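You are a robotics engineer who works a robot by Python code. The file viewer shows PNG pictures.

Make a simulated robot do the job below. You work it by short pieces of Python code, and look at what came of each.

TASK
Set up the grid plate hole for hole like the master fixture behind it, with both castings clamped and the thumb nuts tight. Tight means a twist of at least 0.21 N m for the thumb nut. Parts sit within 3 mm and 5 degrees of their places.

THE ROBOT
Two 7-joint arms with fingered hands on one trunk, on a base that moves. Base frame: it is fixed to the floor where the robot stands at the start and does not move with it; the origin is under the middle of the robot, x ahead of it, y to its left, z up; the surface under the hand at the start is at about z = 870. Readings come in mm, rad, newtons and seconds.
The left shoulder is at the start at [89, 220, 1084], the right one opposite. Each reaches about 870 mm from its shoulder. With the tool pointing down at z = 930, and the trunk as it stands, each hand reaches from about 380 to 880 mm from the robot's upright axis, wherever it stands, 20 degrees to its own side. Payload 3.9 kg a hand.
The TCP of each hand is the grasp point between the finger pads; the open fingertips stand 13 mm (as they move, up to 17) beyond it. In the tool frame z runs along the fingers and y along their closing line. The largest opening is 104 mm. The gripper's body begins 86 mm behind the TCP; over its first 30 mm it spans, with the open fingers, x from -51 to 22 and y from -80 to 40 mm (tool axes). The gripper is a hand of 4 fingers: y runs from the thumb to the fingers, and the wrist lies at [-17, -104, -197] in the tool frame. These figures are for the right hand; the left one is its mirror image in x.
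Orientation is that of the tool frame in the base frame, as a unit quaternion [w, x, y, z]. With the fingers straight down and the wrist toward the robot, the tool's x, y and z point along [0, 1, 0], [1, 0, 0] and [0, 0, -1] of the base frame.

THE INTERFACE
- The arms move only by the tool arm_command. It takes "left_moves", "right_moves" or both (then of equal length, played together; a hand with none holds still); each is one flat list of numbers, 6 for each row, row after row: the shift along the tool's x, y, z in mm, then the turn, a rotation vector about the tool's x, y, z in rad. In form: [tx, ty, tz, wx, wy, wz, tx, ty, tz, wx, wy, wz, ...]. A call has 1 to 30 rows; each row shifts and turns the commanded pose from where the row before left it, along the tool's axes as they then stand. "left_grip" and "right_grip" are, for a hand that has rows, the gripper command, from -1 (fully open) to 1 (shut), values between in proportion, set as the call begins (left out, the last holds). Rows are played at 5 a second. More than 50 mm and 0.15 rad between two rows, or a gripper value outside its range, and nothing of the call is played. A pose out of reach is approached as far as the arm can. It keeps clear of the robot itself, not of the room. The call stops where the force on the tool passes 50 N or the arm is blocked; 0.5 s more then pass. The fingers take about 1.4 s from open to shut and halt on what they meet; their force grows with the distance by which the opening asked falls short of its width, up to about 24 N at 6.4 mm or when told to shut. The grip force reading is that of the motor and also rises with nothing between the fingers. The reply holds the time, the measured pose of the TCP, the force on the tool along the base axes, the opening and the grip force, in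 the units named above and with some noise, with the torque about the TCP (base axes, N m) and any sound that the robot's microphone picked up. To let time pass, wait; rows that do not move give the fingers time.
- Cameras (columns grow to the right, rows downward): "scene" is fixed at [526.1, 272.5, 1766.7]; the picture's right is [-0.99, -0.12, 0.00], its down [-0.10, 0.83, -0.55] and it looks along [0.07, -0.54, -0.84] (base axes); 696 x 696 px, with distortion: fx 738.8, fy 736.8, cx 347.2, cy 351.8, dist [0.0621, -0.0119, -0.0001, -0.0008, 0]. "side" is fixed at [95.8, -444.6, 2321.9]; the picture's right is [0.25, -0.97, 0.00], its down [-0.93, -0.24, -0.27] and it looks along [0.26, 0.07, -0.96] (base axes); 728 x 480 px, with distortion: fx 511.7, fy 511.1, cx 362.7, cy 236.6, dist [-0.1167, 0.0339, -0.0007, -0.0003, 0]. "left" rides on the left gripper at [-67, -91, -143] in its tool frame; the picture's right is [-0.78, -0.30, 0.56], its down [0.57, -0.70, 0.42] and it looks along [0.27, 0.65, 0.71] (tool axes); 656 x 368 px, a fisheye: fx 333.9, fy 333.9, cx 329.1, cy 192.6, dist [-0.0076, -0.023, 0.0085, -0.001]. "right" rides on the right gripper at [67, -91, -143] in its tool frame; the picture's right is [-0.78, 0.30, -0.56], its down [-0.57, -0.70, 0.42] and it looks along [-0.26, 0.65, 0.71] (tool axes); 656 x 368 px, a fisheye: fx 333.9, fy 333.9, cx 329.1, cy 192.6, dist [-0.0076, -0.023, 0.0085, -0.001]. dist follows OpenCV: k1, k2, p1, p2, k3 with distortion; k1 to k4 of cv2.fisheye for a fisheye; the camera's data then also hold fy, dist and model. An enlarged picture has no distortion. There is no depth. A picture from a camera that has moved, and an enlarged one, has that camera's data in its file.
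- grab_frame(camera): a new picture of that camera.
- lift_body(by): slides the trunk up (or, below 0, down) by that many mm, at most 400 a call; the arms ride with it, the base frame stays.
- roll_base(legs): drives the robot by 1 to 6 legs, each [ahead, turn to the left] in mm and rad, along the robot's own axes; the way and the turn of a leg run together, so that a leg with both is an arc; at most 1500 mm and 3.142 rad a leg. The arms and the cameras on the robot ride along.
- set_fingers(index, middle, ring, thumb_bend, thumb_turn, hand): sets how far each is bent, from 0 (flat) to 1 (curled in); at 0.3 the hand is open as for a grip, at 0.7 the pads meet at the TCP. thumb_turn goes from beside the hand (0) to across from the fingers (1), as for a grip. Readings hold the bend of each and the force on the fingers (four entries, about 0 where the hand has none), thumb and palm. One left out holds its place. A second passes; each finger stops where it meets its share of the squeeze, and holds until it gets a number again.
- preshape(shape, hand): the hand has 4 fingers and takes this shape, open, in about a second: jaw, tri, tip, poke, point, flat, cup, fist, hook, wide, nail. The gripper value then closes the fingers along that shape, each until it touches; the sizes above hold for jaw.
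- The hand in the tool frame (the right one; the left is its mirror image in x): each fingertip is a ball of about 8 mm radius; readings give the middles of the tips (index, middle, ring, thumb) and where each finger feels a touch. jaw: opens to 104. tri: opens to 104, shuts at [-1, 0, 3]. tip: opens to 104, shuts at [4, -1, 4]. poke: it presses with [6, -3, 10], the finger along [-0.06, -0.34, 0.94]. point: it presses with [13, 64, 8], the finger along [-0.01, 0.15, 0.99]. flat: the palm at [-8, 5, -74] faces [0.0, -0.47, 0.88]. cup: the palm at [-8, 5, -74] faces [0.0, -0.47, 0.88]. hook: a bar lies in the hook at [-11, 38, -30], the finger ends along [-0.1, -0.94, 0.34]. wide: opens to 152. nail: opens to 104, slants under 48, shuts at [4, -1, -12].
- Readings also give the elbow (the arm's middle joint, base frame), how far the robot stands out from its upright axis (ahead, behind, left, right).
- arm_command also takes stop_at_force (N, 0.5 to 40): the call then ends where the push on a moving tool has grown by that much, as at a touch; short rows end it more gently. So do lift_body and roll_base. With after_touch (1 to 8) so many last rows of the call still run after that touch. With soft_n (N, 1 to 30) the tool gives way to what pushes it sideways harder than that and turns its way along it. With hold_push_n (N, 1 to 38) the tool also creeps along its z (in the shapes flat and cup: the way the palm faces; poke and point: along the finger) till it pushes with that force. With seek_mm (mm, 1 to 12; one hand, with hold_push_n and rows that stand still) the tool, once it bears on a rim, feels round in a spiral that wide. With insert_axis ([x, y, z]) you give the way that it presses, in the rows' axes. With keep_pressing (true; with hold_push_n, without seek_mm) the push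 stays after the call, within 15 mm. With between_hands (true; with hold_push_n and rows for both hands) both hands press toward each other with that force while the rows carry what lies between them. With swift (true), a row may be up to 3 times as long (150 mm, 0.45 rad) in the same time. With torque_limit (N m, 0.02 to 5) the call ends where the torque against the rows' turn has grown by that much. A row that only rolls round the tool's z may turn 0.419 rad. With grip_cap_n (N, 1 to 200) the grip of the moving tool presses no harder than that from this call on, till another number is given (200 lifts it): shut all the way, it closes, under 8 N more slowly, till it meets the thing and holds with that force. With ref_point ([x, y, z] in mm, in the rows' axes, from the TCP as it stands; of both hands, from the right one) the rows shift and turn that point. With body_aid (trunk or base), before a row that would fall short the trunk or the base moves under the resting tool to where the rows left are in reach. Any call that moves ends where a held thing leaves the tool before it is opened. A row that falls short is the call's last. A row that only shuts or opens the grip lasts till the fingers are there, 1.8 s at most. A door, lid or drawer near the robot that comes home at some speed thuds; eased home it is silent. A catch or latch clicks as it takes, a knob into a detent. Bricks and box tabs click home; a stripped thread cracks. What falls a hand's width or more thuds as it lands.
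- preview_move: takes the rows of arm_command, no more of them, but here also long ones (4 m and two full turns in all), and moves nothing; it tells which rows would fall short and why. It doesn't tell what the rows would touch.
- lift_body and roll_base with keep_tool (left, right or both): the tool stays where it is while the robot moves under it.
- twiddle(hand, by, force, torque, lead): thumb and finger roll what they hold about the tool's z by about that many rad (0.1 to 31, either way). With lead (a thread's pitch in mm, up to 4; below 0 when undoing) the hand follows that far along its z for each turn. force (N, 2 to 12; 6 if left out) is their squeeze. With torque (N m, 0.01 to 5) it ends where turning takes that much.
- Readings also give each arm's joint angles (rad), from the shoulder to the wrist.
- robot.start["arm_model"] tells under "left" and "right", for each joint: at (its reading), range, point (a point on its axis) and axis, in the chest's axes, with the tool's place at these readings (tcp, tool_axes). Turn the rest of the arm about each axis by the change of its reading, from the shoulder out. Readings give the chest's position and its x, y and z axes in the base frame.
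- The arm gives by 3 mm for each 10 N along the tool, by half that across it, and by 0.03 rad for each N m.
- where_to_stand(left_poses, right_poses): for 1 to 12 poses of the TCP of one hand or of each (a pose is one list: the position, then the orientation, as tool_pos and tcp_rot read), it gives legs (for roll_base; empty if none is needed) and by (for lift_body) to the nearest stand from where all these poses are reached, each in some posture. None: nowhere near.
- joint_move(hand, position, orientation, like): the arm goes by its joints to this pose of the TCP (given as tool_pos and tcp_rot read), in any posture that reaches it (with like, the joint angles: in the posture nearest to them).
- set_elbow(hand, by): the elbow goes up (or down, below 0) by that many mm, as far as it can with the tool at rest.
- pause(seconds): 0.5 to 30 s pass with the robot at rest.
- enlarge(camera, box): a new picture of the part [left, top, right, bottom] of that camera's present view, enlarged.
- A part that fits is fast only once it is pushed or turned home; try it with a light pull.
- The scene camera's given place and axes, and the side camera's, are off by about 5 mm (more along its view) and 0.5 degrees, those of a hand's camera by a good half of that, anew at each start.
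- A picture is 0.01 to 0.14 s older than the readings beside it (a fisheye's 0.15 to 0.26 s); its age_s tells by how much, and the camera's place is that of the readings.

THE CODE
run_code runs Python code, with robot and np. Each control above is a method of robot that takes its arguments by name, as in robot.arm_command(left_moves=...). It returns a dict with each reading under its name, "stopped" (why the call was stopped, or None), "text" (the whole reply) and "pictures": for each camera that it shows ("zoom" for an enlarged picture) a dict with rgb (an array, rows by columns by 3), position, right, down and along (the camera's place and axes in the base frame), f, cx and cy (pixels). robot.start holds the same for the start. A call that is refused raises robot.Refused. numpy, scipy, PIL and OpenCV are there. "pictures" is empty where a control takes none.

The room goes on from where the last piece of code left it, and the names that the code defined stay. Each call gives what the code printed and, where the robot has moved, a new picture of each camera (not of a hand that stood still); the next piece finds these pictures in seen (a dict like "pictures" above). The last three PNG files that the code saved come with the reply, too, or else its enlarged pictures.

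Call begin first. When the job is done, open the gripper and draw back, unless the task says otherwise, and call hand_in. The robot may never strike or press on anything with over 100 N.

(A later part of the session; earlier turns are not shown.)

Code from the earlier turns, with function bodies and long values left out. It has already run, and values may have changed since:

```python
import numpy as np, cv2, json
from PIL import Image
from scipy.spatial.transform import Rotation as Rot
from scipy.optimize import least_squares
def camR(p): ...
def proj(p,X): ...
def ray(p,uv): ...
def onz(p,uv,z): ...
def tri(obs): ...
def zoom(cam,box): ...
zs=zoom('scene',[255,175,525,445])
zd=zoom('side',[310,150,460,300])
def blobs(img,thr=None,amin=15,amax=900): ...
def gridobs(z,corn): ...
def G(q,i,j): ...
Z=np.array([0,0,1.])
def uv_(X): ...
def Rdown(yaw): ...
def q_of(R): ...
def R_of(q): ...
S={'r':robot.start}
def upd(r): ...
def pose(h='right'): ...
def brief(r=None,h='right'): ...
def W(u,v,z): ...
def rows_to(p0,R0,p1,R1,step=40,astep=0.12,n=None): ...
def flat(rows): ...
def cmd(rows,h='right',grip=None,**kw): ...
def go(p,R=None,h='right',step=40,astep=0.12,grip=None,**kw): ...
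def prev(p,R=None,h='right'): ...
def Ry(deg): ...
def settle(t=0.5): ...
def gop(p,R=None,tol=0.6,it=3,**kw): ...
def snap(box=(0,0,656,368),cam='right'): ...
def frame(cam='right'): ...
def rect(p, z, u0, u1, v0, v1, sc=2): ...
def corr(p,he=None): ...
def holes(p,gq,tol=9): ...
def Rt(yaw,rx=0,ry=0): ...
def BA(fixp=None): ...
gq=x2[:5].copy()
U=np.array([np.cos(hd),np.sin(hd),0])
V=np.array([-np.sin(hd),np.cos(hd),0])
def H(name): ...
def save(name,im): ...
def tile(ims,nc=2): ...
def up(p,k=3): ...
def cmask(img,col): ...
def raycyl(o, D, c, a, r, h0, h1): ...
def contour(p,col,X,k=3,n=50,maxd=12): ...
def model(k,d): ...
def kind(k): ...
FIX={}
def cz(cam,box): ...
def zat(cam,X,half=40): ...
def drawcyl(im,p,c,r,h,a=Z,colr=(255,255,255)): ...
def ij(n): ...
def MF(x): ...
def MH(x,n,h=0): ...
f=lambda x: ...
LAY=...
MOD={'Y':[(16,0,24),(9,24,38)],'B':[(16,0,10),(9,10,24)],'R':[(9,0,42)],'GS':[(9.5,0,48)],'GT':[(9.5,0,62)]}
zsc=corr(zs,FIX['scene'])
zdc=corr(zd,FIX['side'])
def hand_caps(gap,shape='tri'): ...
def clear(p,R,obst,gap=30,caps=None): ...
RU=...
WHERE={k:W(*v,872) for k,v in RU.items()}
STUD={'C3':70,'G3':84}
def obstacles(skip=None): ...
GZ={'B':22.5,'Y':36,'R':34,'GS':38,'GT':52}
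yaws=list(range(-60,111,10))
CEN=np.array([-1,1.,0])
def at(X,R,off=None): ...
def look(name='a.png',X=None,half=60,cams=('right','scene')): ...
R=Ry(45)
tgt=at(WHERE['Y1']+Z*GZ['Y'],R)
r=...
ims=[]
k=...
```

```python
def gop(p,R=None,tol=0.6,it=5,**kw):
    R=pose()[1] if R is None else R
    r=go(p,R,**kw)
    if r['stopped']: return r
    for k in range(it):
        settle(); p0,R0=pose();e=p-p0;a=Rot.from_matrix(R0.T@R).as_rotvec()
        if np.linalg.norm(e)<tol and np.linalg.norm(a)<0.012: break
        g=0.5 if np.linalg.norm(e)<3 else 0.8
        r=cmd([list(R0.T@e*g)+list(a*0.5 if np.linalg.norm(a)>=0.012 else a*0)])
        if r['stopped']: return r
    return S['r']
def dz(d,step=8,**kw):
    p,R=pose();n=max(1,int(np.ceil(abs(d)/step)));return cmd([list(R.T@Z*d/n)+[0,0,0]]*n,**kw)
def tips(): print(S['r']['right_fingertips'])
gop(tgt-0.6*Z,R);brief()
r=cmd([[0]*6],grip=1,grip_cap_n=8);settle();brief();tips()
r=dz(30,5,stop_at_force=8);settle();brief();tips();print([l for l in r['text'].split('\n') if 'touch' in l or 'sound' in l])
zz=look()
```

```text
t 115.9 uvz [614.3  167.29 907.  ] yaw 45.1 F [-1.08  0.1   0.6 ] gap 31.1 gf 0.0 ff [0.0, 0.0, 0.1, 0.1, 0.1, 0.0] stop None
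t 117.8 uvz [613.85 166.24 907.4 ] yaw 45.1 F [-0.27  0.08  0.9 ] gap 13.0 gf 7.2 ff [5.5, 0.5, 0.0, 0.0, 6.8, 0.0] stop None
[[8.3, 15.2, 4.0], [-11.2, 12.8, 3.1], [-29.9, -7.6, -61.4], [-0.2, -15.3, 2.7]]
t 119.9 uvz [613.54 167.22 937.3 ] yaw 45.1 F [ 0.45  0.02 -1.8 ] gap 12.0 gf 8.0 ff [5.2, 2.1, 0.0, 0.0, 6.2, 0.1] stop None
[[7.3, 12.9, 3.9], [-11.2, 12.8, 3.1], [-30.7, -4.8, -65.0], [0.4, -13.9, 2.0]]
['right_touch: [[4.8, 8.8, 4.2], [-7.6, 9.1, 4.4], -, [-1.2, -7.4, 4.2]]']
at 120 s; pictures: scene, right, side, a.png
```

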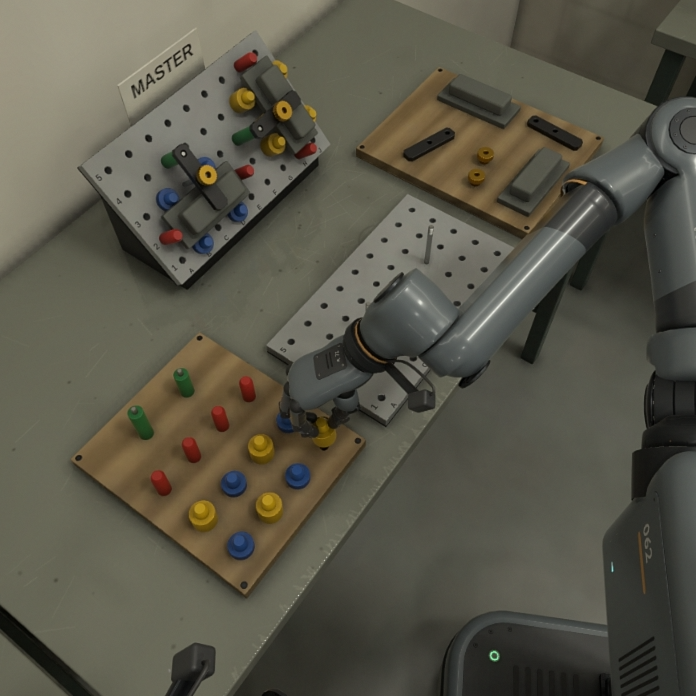

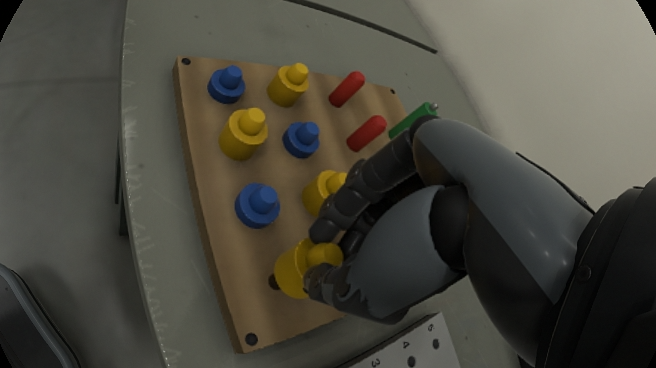

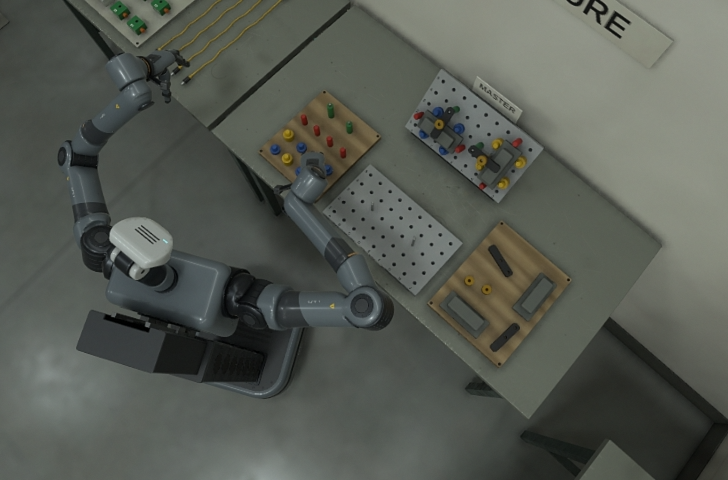

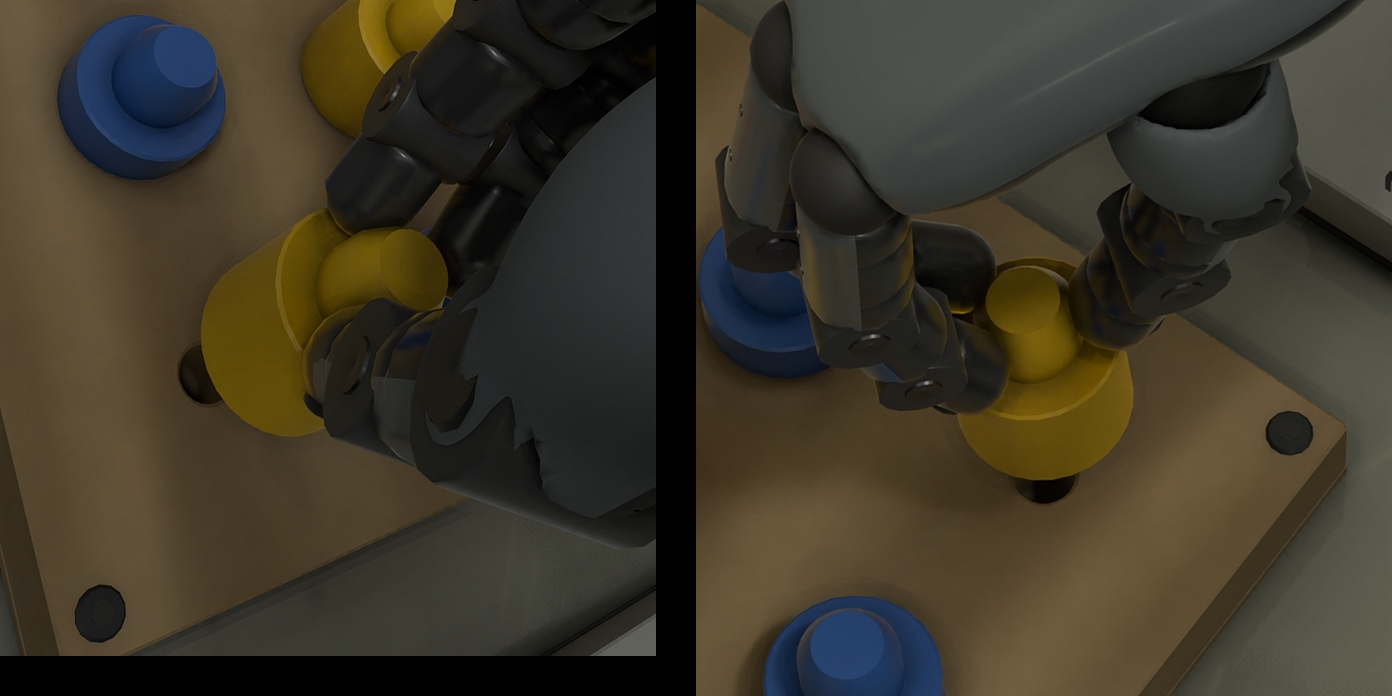

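```python
def convprof(pts):
    # convex profile polygon (r,h) from axis bottom to axis top -> half planes
    pts=np.array(pts,float);N=[]
    for a,b in zip(pts[:-1],pts[1:]):
        d=b-a;n=np.array([d[1],-d[0]])/np.linalg.norm(d);N.append([n[0],n[1],-n@a])
    return np.array(N),pts[:,1].min(),pts[:,1].max(),pts[:,0].max()
def pad(h): return [convprof([(0,0),(15.5,0),(16,.5),(16,h-.7),(15.3,h),(0,h)]),convprof([(0,h),(9,h),(9,h+6.5),(6.5,h+14),(0,h+14)])]
def post(h,r=9.5): return [convprof([(0,0),(r-.5,0),(r,.5),(r,h-.7),(r-.7,h),(0,h)])]
PROF={'Y':pad(24),'B':pad(10),'R':[convprof([(0,0),(8.5,0),(9,.5),(9,37),(6.7,42),(0,42)])],'GS':post(48),'GT':post(62)}
COL={'Y':'yellow','B':'blue','R':'red','GS':'green','GT':'green'}
def rayprof(o,D,c,a,prof):
    out=[]
    for N,h0,h1,r in prof:
        t0=D@(c+a*(h0+h1)/2-o);L=r+(h1-h0)/2+5;lo=t0-L;hi=t0+L
        def sd(t):
            X=o+D*t[:,None]-c;h=X@a;rr=np.linalg.norm(X-h[:,None]*a,axis=1)
            return (rr[:,None]*N[:,0]+h[:,None]*N[:,1]+N[:,2]).max(1)
        for k in range(34):
            m1=lo+(hi-lo)*0.382;m2=lo+(hi-lo)*0.618;b=sd(m1)<sd(m2);hi=np.where(b,m2,hi);lo=np.where(b,lo,m1)
        out.append(sd((lo+hi)/2))
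    return np.min(out,0)
def edgepts(z,col,c,a,prof,n=150,band=3.5,minb=55):
    img=cv2.GaussianBlur(z['rgb'],(0,0),1.0);m=cmask(img,col).astype(np.uint8);m=cv2.morphologyEx(m,cv2.MORPH_OPEN,np.ones((5,5),np.uint8));m=cv2.morphologyEx(m,cv2.MORPH_CLOSE,np.ones((5,5),np.uint8))
    cs,_=cv2.findContours(m,cv2.RETR_EXTERNAL,cv2.CHAIN_APPROX_NONE);cs=[x[:,0] for x in cs if cv2.contourArea(x)>200]
    if not cs:return np.zeros((0,2))
    q=np.concatenate(cs)[::3].astype(float);sm=cv2.GaussianBlur(m.astype(np.float32),(0,0),3)
    gx=cv2.Sobel(sm,-1,1,0);gy=cv2.Sobel(sm,-1,0,1);qi=q.astype(int);nn=-np.c_[gx[qi[:,1],qi[:,0]],gy[qi[:,1],qi[:,0]]];nn/=np.linalg.norm(nn,axis=1)[:,None]+1e-9
    h,w=m.shape;ok=(q.min(1)>10)&(q[:,0]<w-11)&(q[:,1]<h-11);q=q[ok];nn=nn[ok]
    qo=(q+nn*7).astype(int);ok=img[qo[:,1],qo[:,0]].max(1)>minb;q=q[ok];nn=nn[ok]
    # refine to strongest colour edge
    ts=np.arange(-5,5.1,.5);P=q[:,None]+nn[:,None]*ts[None,:,None]
    if len(q)==0:return q
    v=cv2.remap(img.astype(np.float32),P[...,0].astype(np.float32),P[...,1].astype(np.float32),cv2.INTER_LINEAR)
    g=np.linalg.norm(v[:,2:]-v[:,:-2],axis=2);q=q+nn*ts[1:-1][g.argmax(1)][:,None]
    d=rayprof(z['position'],ray(z,q),c,a,prof);q=q[np.abs(d)<band]
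    return q[np.linspace(0,len(q)-1,min(n,len(q))).astype(int)] if len(q) else q
def fitrev(zz,kd,c0,a0=Z,name='a.png',prior=(3,0.08),prof=None,col=None,hm=20):
    prof=prof or PROF[kd];col=col or COL[kd];x=np.zeros(5)
    def ca(x):
        a=a0+x[3]*U+x[4]*V;a=a/np.linalg.norm(a);return c0+a0*hm+x[:3]-a*hm,a
    for band in(4,1.5):
        E=[edgepts(z,col,*ca(x),prof,band=band) for z in zz];Ds=[ray(z,e) if len(e) else None for z,e in zip(zz,E)]
        f=lambda x:np.concatenate([rayprof(z['position'],D,*ca(x),prof) for z,D in zip(zz,Ds) if D is not None]+[x[:3]/prior[0]*.3,x[3:]/prior[1]*.3])
        def jac(x):
            f0=f(x);return np.stack([(f(x+e)-f0)/np.abs(e).sum() for e in np.diag([.05,.05,.05,.002,.002])],1)
        s=least_squares(f,x,jac=jac,loss='cauchy',f_scale=0.3,x_scale=[1,1,1,.05,.05],max_nfev=15);x=s.x
    c,a=ca(x);ims=[]
    for z,e in zip(zz,E):
        im=z['rgb'].copy()
        for q in e: cv2.circle(im,(int(q[0]),int(q[1])),2,(255,0,255),-1)
        for N,h0,h1,r in prof:
            for h in(h0,h1):
                rr=min((-(n[1]*h+n[2])/n[0]) for n in N if n[0]>1e-6);drawcyl(im,z,c,rr,h,a)
        ims.append(im)
    if name: save(name,tile(ims,len(ims)))
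    print('fit n',[len(e) for e in E],'med %.2f'%np.median(np.abs(s.fun)),'tilt',np.degrees(uv_(a)[:2]))
    return c,a
def inhand(kd,cams=('right','scene'),name='a.png',guess=None):
    p,R=pose();c0=p+R@(np.r_[CEN[:2],GZ[kd]] if guess is None else guess[0]);a0=-R[:,2] if guess is None else R@guess[1]
    zz=[zat(c,c0+a0*20,{'right':70,'scene':40,'side':30}[c]) for c in cams]
    c,a=fitrev(zz,kd,c0,a0,name);o=(R.T@(c-p),R.T@a);print('in hand',o[0],o[1]*57.3);return o
p,R=pose();go(p*[1,1,0]+Z*1030,step=30)
R=Ry(30);print(prev(at(H('J4')+Z*75,R),R))
go(at(H('J4')+Z*160,R),R,step=30);gop(at(H('J4')+Z*70,R),R,step=20);brief();tips()
IH=inhand('Y')
```

```text
every row is in reach
right fingertips at the last pose, as now bent (base frame): [[516.0, -559.0, 943.0], [516.0, -578.0, 944.0], [500.0, -598.0, 1012.0], [489.0, -568.0, 943.0]]
t 131.6 uvz [ 715.41 -259.28  939.1 ] yaw 30.1 F [-0.08 -0.27 -1.8 ] gap 10.4 gf 8.4 ff [5.0, 2.1, 0.1, 0.0, 5.9, 0.1] stop None
[[7.3, 12.9, 3.9], [-11.7, 12.4, 3.3], [-30.7, -4.8, -65.0], [-0.3, -14.4, 3.0]]
fit n [130, 124] med 0.13 tilt [ 5.41 -3.15]
in hand [ 2.66 -1.43 38.39] [ -5.43   2.79 -56.97]
at 132 s; pictures: scene, right, side, a.png
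```

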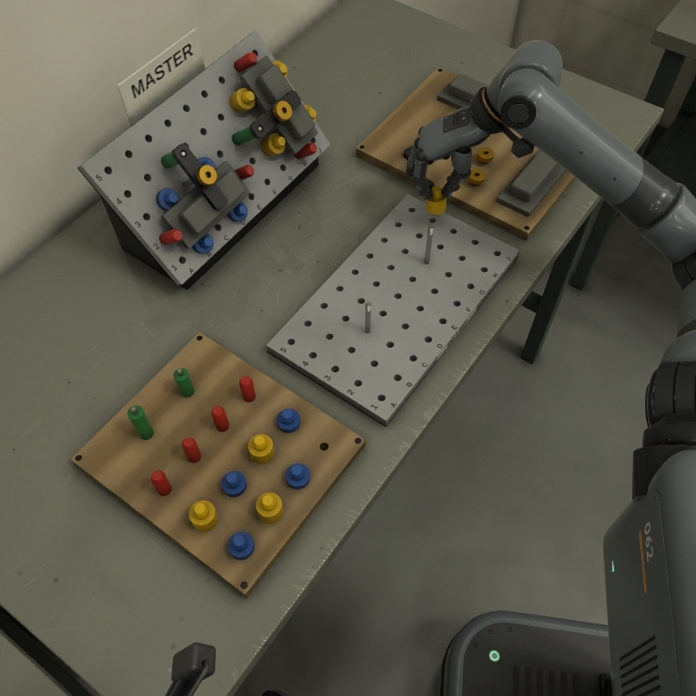

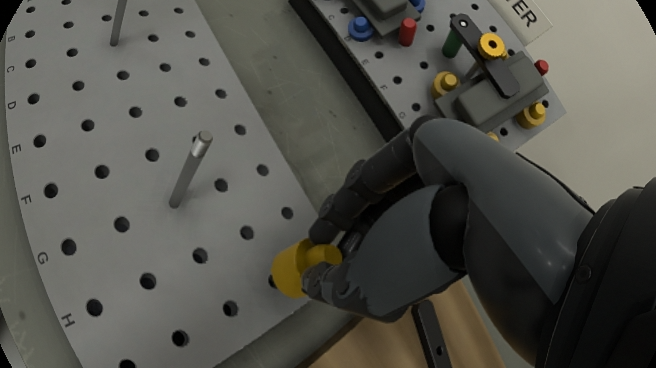

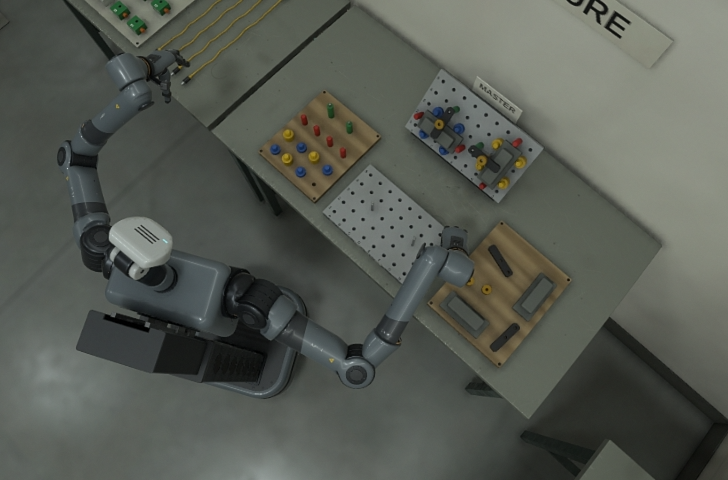

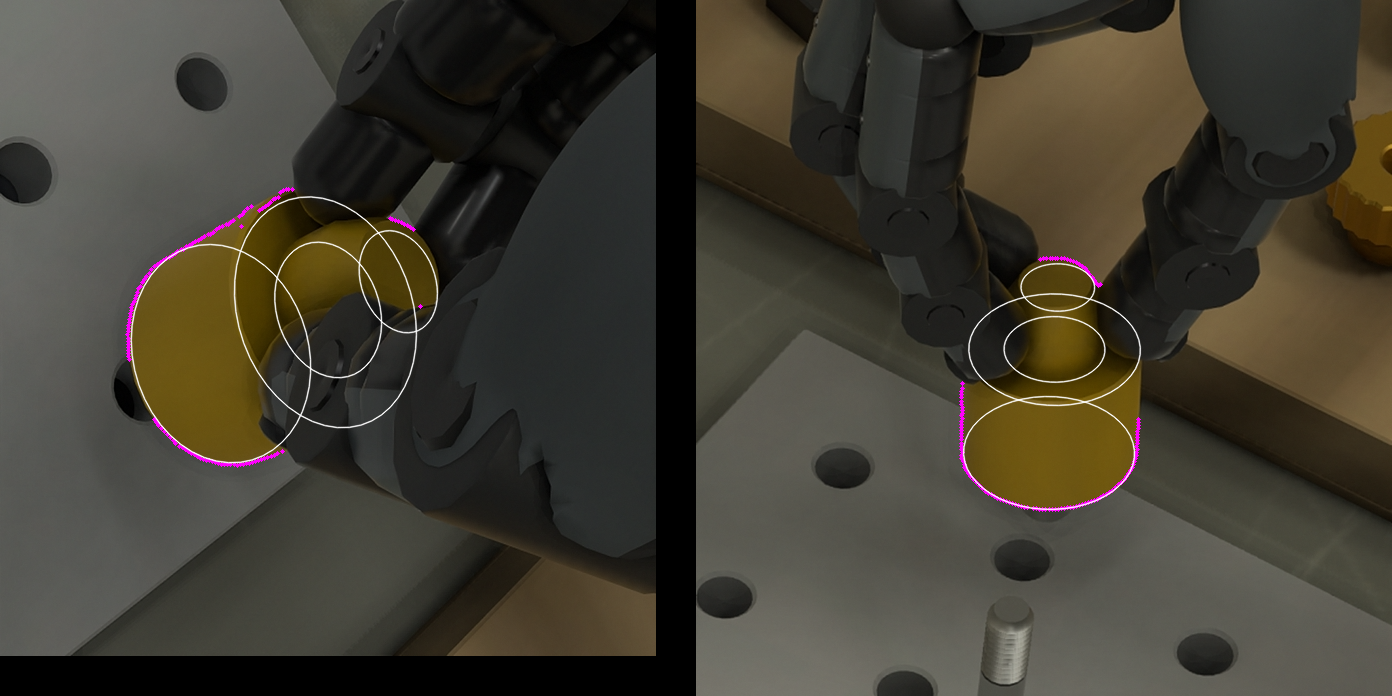

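```python
def upright(IH,Rn):
    a=Rn@IH[1];ax=np.cross(a,Z);s_=np.linalg.norm(ax)
    return Rot.from_rotvec(ax/max(s_,1e-9)*np.arcsin(s_)).as_matrix()@Rn
def partpos(IH): p,R=pose();return p+R@IH[0],R@IH[1]
def align(IH,X,Rn,L=14,tol=0.4,it=8,**kw):
    R=upright(IH,Rn);tipo=IH[0]-L*IH[1];r=go(X-R@IH[0],R,step=15,astep=0.05,**kw)
    if r['stopped']:return r
    for k in range(it):
        settle();p0,R0=pose();e=X-L*Z-(p0+R0@tipo)
        if np.linalg.norm(e[:2])<tol and abs(e[2])<1.5:break
        cmd([list(R0.T@e*0.5)+[0,0,0]])
    return S['r']
def rel(IH,X,L=14):
    c,a=partpos(IH);print('base',uv_(c-X),'tip',uv_(c-a*L-X),'tilt',np.degrees(uv_(a)[:2]))
align(IH,H('J4')+Z*20,Ry(30));rel(IH,H('J4'))
IH=inhand('Y',guess=IH);rel(IH,H('J4'))
```

```text
base [ 0.08 -0.96 18.79] tip [ 0.02 -0.89  4.79] tilt [ 0.27 -0.29]
fit n [114, 76] med 0.12 tilt [ 1.42 -2.67]
in hand [ 2.96  0.73 36.15] [ -8.05   2.59 -56.67]
base [ 1.62  0.49 21.09] tip [1.27 1.14 7.11] tilt [ 1.42 -2.67]
at 140 s; pictures: scene, right, side, a.png
```

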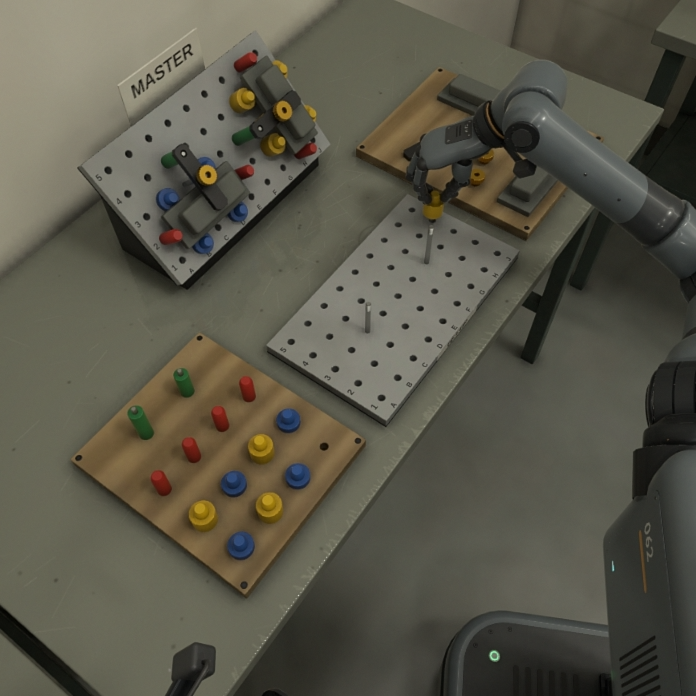

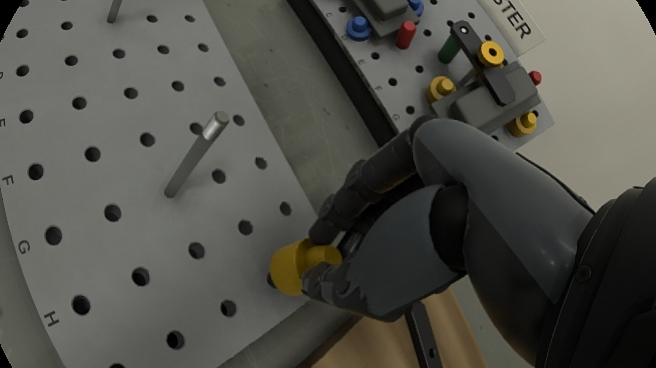

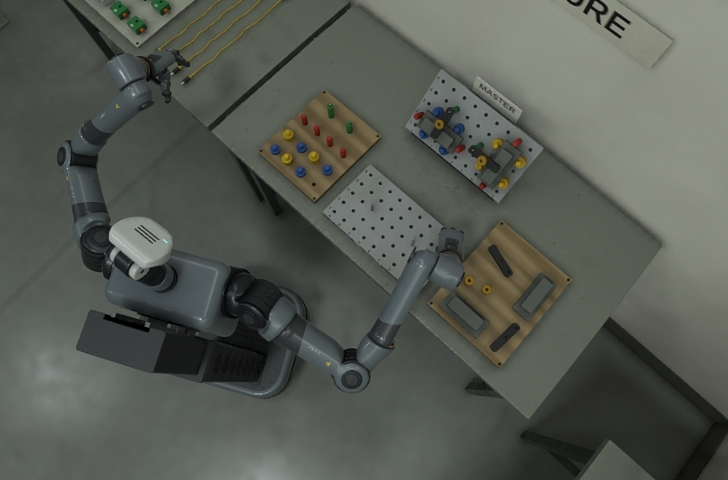

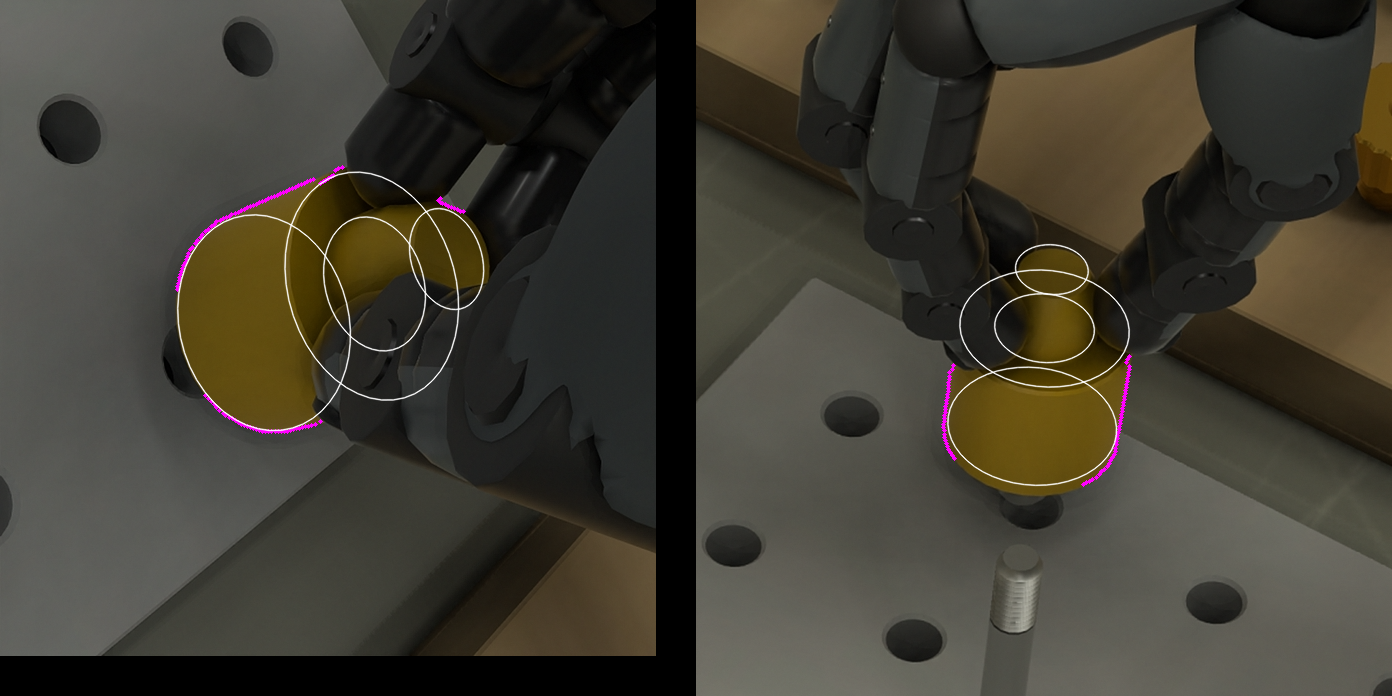

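```python
edgepts.__defaults__=(150,3.5,36)
def inhand(kd,cams=('right','scene'),name='a.png',guess=None,hole=None):
    p,R=pose();c0=p+R@(np.r_[CEN[:2],GZ[kd]] if guess is None else guess[0]);a0=-R[:,2] if guess is None else R@guess[1]
    zz=[zat(c,c0+a0*12,{'right':70,'scene':36,'side':30}[c]) for c in cams]
    if hole is not None:
        for z in zz:
            z['rgb']=z['rgb'].copy()
    c,a=fitrev(zz,kd,c0,a0,name);o=(R.T@(c-p),R.T@a);print('in hand',o[0],o[1]*57.3)
    if name:
        im=np.array(Image.open(name));w=im.shape[1]//len(zz)
        for i,z in enumerate(zz):
            sub=np.ascontiguousarray(im[:,i*w:(i+1)*w]);drawcyl(sub,z,c,4,-14,a,(0,255,255))
            if hole is not None: drawcyl(sub,z,hole,6.5,0,Z,(0,255,0))
            im[:,i*w:(i+1)*w]=sub
        save(name,np.clip(im*1.4,0,255).astype(np.uint8))
    return o
IH=inhand('Y',guess=IH,hole=H('J4'));rel(IH,H('J4'))
```

```text
fit n [139, 131] med 0.13 tilt [-0.21 -1.86]
in hand [ 2.77  0.86 36.35] [ -6.55   1.59 -56.9 ]
base [ 1.84  0.39 20.92] tip [1.89 0.85 6.93] tilt [-0.21 -1.86]
at 140 s; pictures: a.png
```

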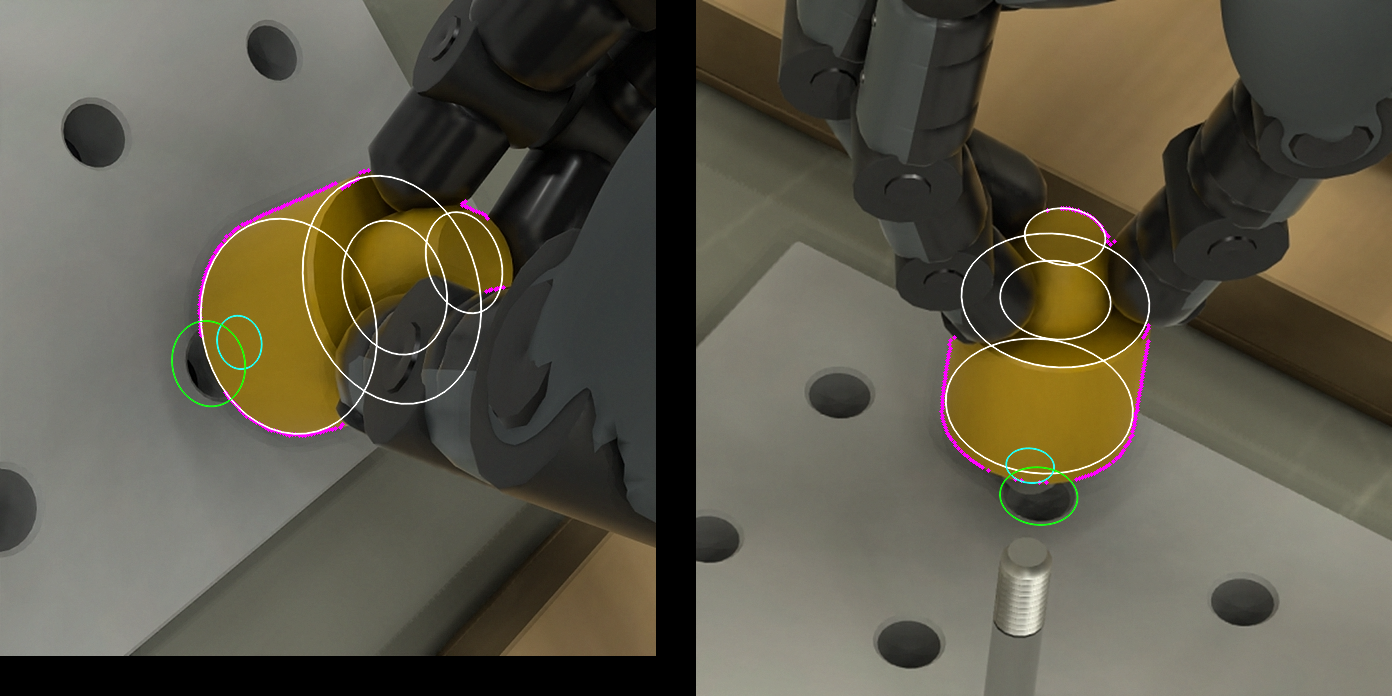

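```python
def refine(p,sig=(1.0,0.003),tol=3.5,verbose=True):
    o,im,ds=holes(p,gq,tol)
    if len(o)<5: print('few holes',len(o));return np.zeros(6)
    f=lambda x:np.r_[(proj(corr(p,x),[G(gq,*k) for k in o])-np.array(list(o.values()))).ravel()/0.3,x[:3]/sig[0],x[3:]/sig[1]]
    s=least_squares(f,np.zeros(6),x_scale=[1,1,1,.01,.01,.01],loss='soft_l1')
    e=np.array([uv_(onz(p,o[k],gq[2])[0]-G(gq,*k)) for k in o])
    if verbose:print('refine',len(o),'mean err',e.mean(0)[:2],'dx',s.x[:3],s.x[3:]*1e3,'res %.2f'%np.std(s.fun))
    return s.x
f=corr(frame());x=refine(f)
zq=cz('scene',[255,175,525,445]);x_=refine(zq)
o,im,ds=holes(f,gq,3.5)
for k in o: print(k,uv_(onz(f,o[k],gq[2])[0]-G(gq,*k))[:2],end=' ')
z=zat('right',H('J4')+10*Z,130);im=z['rgb'].copy()
for n in('J4','J3','H4','H5','H3','G4'):drawcyl(im,z,H(n),5.6,0,Z,(0,255,0))
save('a.png',np.clip(im*1.5,0,255).astype(np.uint8))
```

```text
refine 29 mean err [0.85 0.43] dx [-0.63  0.73  0.17] [-0.84  0.72 -0.64] res 0.43
refine 42 mean err [0.02 0.03] dx [-0.39 -0.2  -0.24] [ 0.19 -0.36  0.06] res 0.32
(2, 0) [0.7  0.77] (2, 1) [0.79 0.72] (2, 3) [1.01 0.71] (2, 4) [1.12 0.48] (3, 0) [0.69 0.67] (3, 1) [0.78 0.64] (3, 2) [0.9  0.58] (3, 3) [0.96 0.58] (3, 4) [1.05 0.56] (4, 0) [0.59 0.5 ] (4, 1) [0.77 0.57] (4, 2) [0.86 0.51] (4, 3) [0.94 0.59] (4, 4) [1.09 0.43] (5, 0) [0.57 0.42] (5, 1) [0.69 0.43] (5, 2) [0.92 0.5 ] (5, 4) [0.98 0.43] (6, 0) [0.54 0.35] (6, 1) [0.59 0.3 ] (6, 3) [1.   0.58] (6, 4) [1.12 0.44] (7, 0) [0.4  0.06] (7, 1) [0.7  0.14] (7, 2) [0.8  0.02] (7, 3) [1.35 0.22] (7, 4) [1.37 0.39] (8, 1) [ 0.68 -0.11] (8, 2) [ 0.84 -0.09]
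at 140 s; pictures: a.png
```

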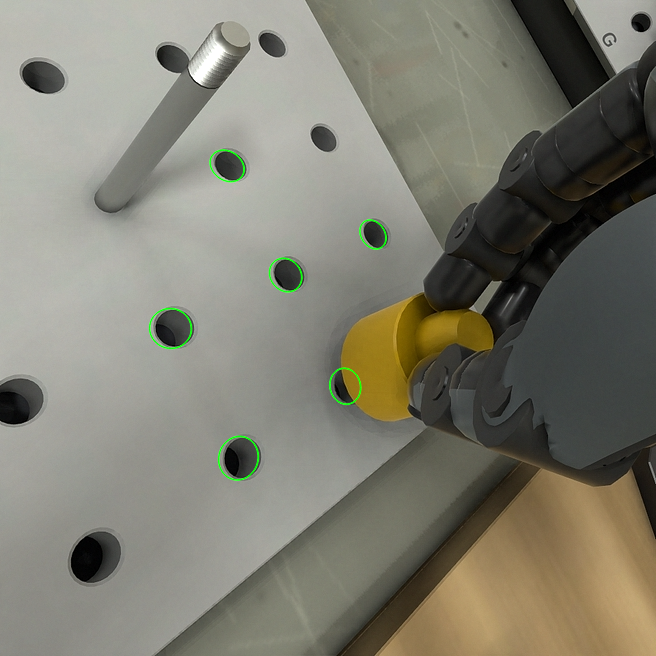

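```python
def views(X,cams=('right','scene'),half={'right':70,'scene':36,'side':30},ref=True):
    zz=[]
    for c in cams:
        z=zat(c,X,half[c])
        if c=='right' and ref:
            f=corr(frame());f=corr(f,refine(f))
            for k in('position','right','down','along'):z[k]=f[k]
        zz.append(z)
    return zz
def inhand(kd,cams=('right','scene'),name='a.png',guess=None,hole=None):
    p,R=pose();c0=p+R@(np.r_[CEN[:2],GZ[kd]] if guess is None else guess[0]);a0=-R[:,2] if guess is None else R@guess[1]
    zz=views(c0+a0*12,cams)
    c,a=fitrev(zz,kd,c0,a0,name);o=(R.T@(c-p),R.T@a);print('in hand',o[0],o[1]*57.3)
    if name:
        im=np.array(Image.open(name));w=im.shape[1]//len(zz)
        for i,z in enumerate(zz):
            sub=np.ascontiguousarray(im[:,i*w:(i+1)*w]);drawcyl(sub,z,c,4,-14,a,(0,255,255))
            if hole is not None: drawcyl(sub,z,hole,6.5,0,Z,(0,255,0))
            im[:,i*w:(i+1)*w]=sub
        save(name,np.clip(im*1.4,0,255).astype(np.uint8))
    return o
IH=inhand('Y',guess=IH,hole=H('J4'));rel(IH,H('J4'))
align(IH,H('J4')+Z*19,Ry(30));rel(IH,H('J4'))
IH=inhand('Y',guess=IH,hole=H('J4'),name='b.png');rel(IH,H('J4'))
```

```text
refine 29 mean err [0.86 0.43] dx [-0.63  0.73  0.18] [-0.83  0.74 -0.65] res 0.44
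fit n [135, 150] med 0.18 tilt [-0.04 -2.54]
in hand [ 2.9   0.82 38.61] [ -7.22   1.39 -56.83]
base [ 1.93  0.35 18.66] tip [1.94 0.97 4.67] tilt [-0.04 -2.54]
base [ 0.18 -0.97 19.1 ] tip [ 0.38 -1.04  5.1 ] tilt [-0.8   0.29]
refine 29 mean err [-0.04 -1.05] dx [-0.26 -0.58  0.08] [-1.29  0.64 -0.5 ] res 0.33
fit n [150, 150] med 0.11 tilt [  0.69 -12.47]
in hand [ 5.    3.07 42.89] [-18.74  -3.74 -54.02]
base [ 1.52  1.52 14.65] tip [1.35 4.57 0.99] tilt [  0.69 -12.47]
at 149 s; pictures: scene, right, side, a.png, b.png
```

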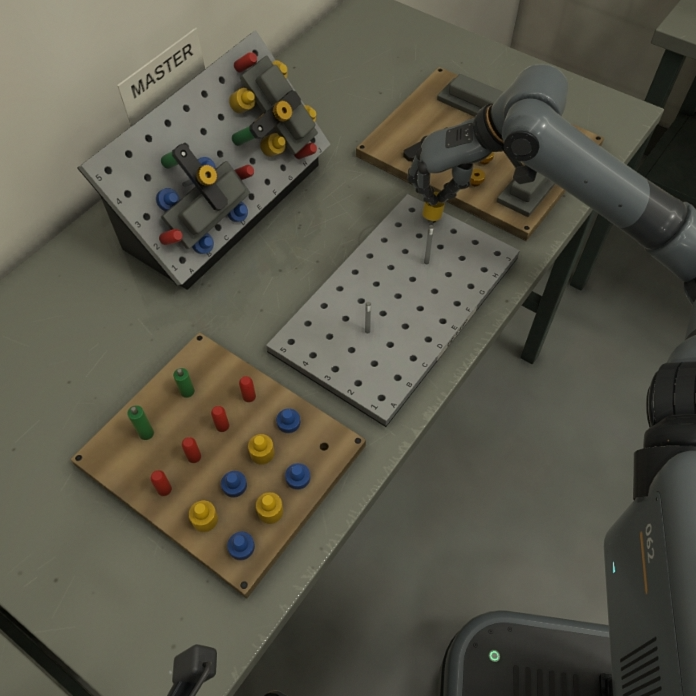

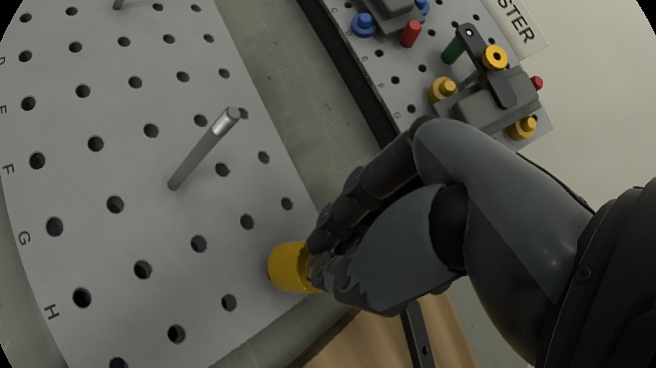

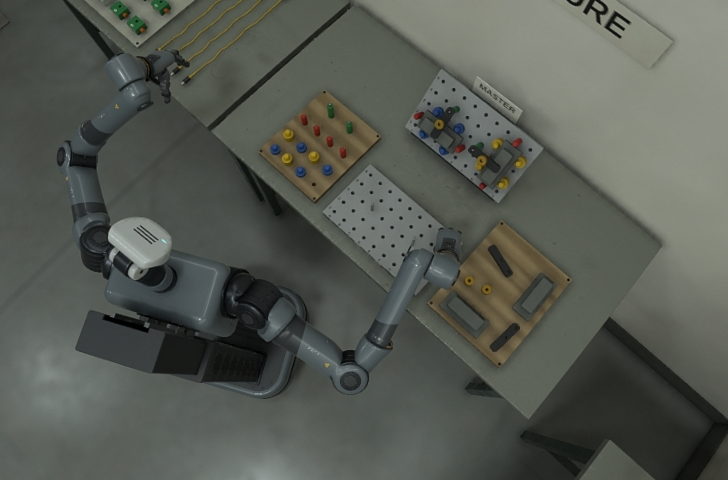

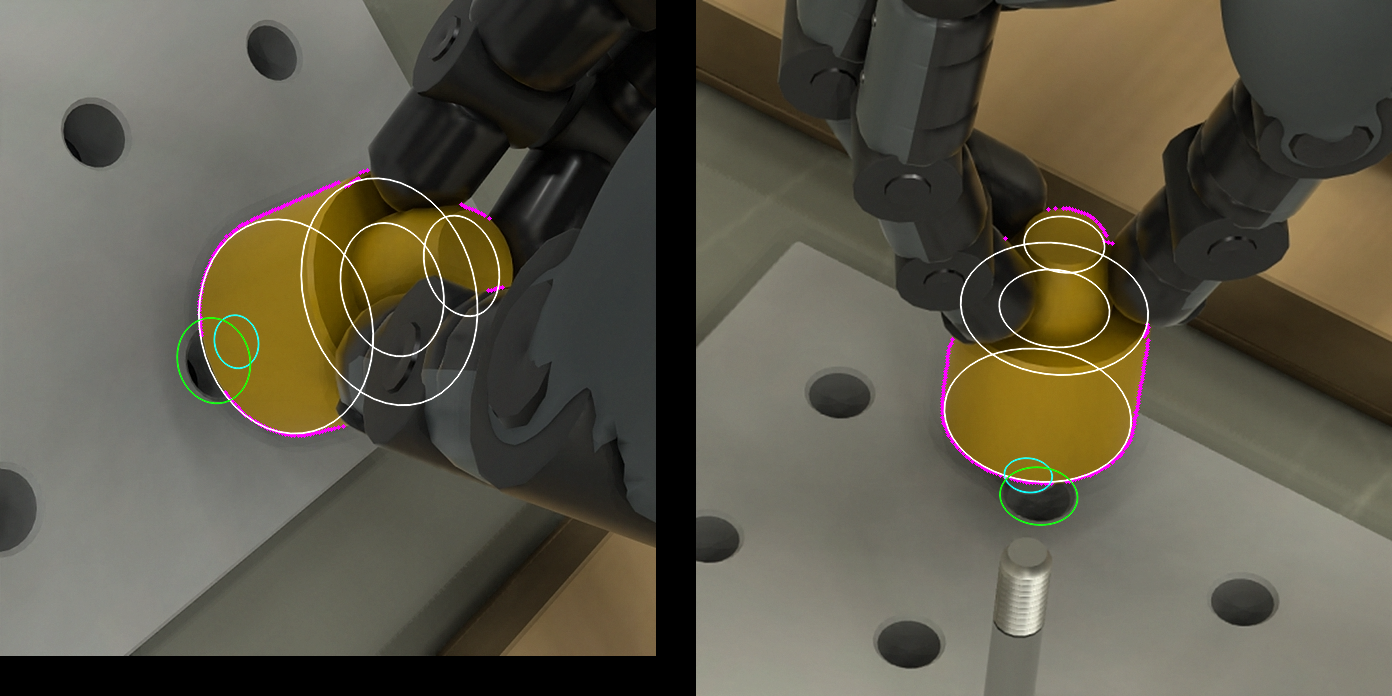

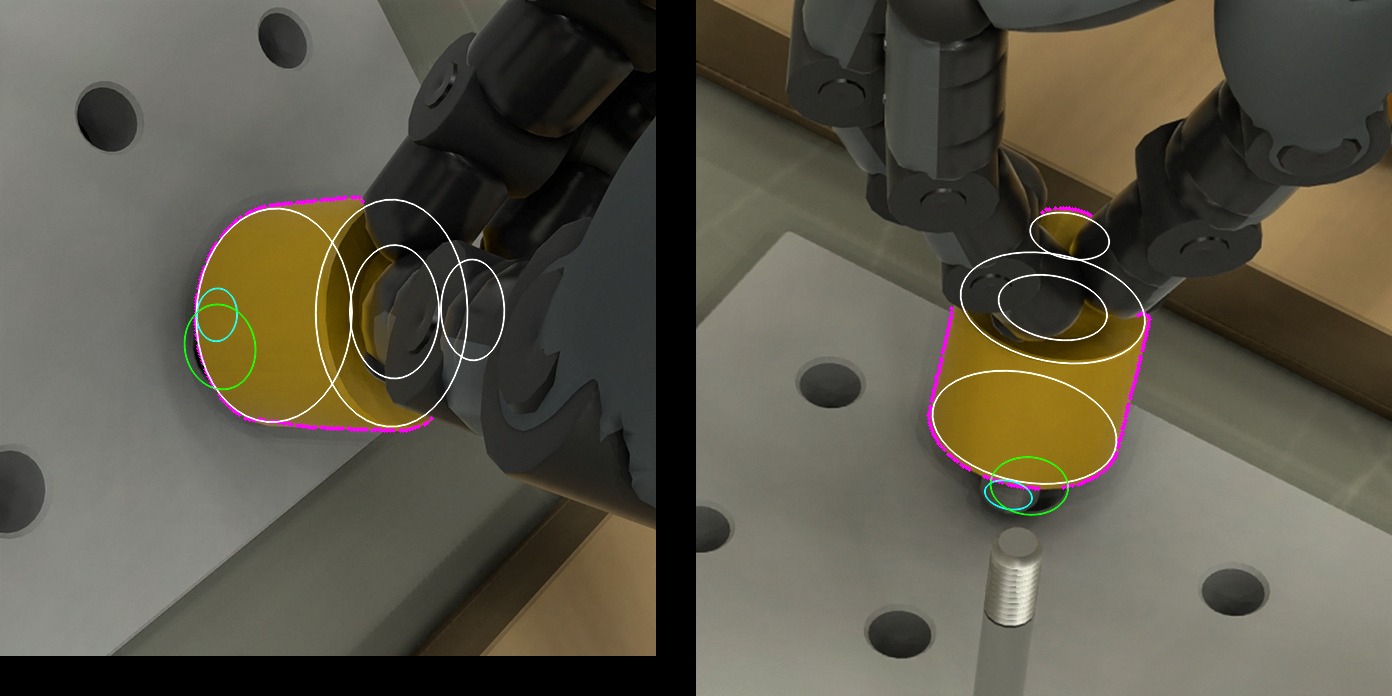

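```python
print('\n'.join(l for l in S['r']['text'].split('\n') if not l.startswith('left')))
c,a=partpos(IH)
z1=zat('side',c,28);z2=zat('scene',c+10*Z,25)
im=z2['rgb'].copy()
p,R=pose()
for t in S['r']['right_fingertips']:
    q=proj(z2,p+R@t)[0];cv2.circle(im,(int(q[0]),int(q[1])),4,(255,0,0),-1)
save('a.png',np.clip(tile([im,z1['rgb']])*1.6,0,255).astype(np.uint8))
for t in S['r']['right_fingertips']:
    X=p+R@t-c;h=X@a;print(uv_(X-h*a),np.linalg.norm(X-h*a),h)
```

```text
clock: 148.7
right_tool_pos: [502.0, -568.4, 927.5]
right_tcp_rot: [0.061, 0.698, 0.713, -0.036]
right_wrist_force: [-0.4, -1.4, 6.7]
right_moment: [-0.07, -0.03, 0.02]
right_finger_gap: 5.3
right_grip_force: 8.1
right_shape: tri
right_bend: [0.71, 0.66, 1.0, 0.68, 1.0]
right_finger forces: [0.0, 5.6, 0.0, 0.0, 7.5, 0.0]
right_fingertips: [[6.4, 5.0, 3.4], [-10.9, 13.0, 3.7], [-29.4, -5.0, -64.9], [0.5, -7.7, 1.9]]
right_touch: [-, [-6.5, 9.4, 10.9], -, [-1.6, -2.7, 4.3]]
right_joint angles: [-0.609, 1.045, 0.995, 1.943, 1.368, -1.342, -0.295]
right_elbow: [111.0, -400.2, 978.1]
right joints allow a turn about the tool's z of: [3.491, -2.094]
trunk travel left (down, up): [-525.0, 415.0]
robot x, y, heading: [153.1, 81.2, 0.002]
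stands out: [663.0, 241.0, 482.0, 682.0]
chest position: [148.7, 76.1, 1073.7]
chest axes: [[1.0, -0.0017, 0.0006], [0.0017, 1.0, -0.0007], [-0.0006, 0.0007, 1.0]]
[-3.31 14.18  3.2 ] 14.911931679247568 36.64554048601704
[12.08  4.32  0.81] 12.851491954859988 41.498390775237965
[-1.99  2.07  0.49] 2.908582347825549 113.39617596605771
[-11.61   3.83   1.  ] 12.262231558589354 40.817857994027484
at 149 s; pictures: a.png
```

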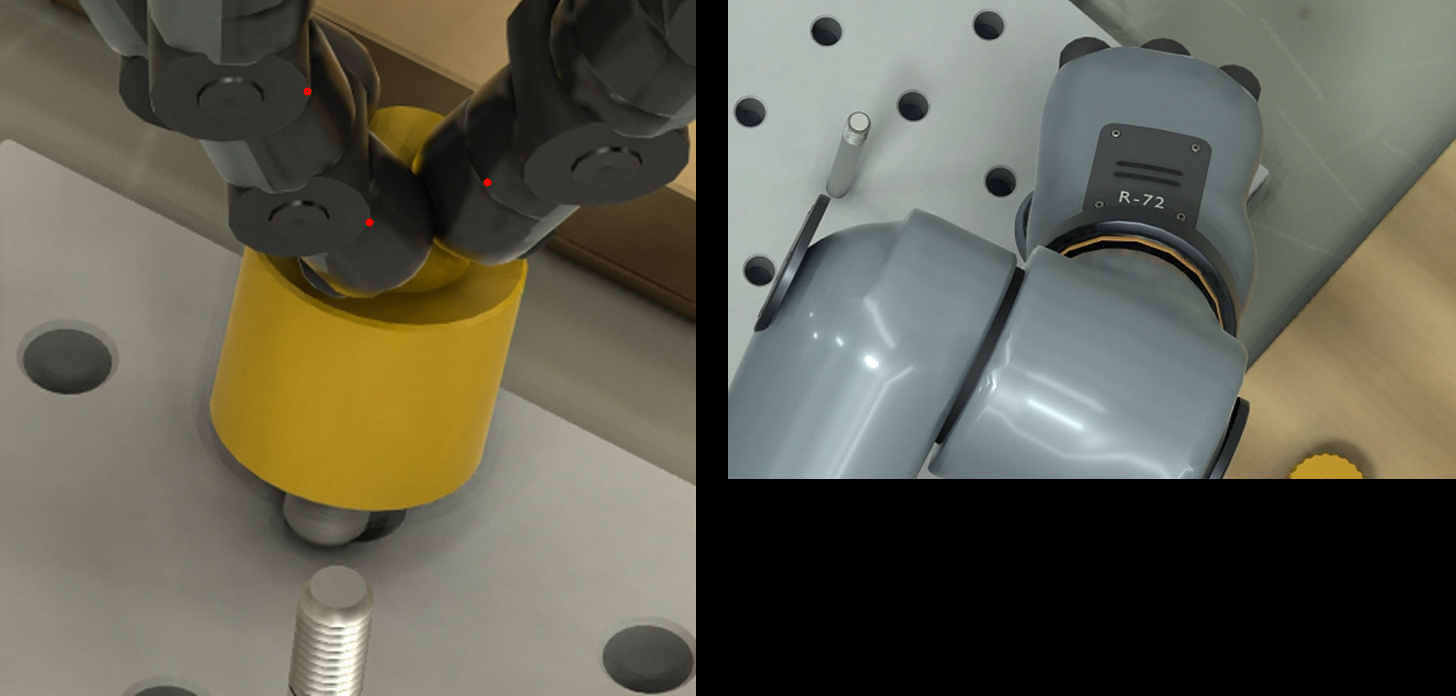

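```python
def dv(d,n=1,**kw):
    p,R=pose();return cmd([list(R.T@W(*d)/n)+[0,0,0]]*n,**kw)
for i in range(6):
    r=dv((0,2,0));brief()
    if r['right_wrist_force'][2]<1.5 or r['right_finger_gap']<1.5: break
tips()
zz=look(X=H('J4')+25*Z,half=45)
```

```text
t 149.3 uvz [ 711.41 -256.11  927.5 ] yaw 30.0 F [-0.38 -0.77  7.5 ] gap 5.3 gf 7.7 ff [0.0, 5.7, 0.0, 0.0, 8.1, 0.0] stop None
t 150.0 uvz [ 713.6  -253.66  927.6 ] yaw 30.0 F [-1.11 -1.52  7.3 ] gap 5.3 gf 4.8 ff [0.0, 5.2, 0.0, 0.0, 8.5, 0.1] stop None
t 150.5 uvz [ 711.81 -252.25  927.7 ] yaw 30.0 F [ 0.09 -1.21  7.5 ] gap 4.4 gf 4.6 ff [0.0, 4.5, 0.1, 0.0, 7.0, 0.0] stop None
t 151.1 uvz [ 712.06 -249.38  928.7 ] yaw 30.0 F [-1.33 -0.27  7.3 ] gap 4.1 gf 5.1 ff [0.0, 4.5, 0.0, 0.0, 6.8, 0.0] stop None
t 151.6 uvz [ 712.43 -248.38  927.3 ] yaw 30.2 F [-0.44 -0.24  6.6 ] gap 3.3 gf 5.1 ff [0.1, 4.5, 0.0, 0.0, 6.8, 0.0] stop None
t 152.1 uvz [ 711.48 -245.59  928.  ] yaw 30.2 F [-0.36  1.28  5.4 ] gap 3.3 gf 5.2 ff [0.0, 4.8, 0.0, 0.0, 6.0, 0.0] stop None
[[7.2, 7.1, 3.6], [-11.3, 11.7, 3.9], [-29.9, -5.3, -61.6], [1.6, -8.8, 3.9]]
at 152 s; pictures: scene, right, side, a.png
```

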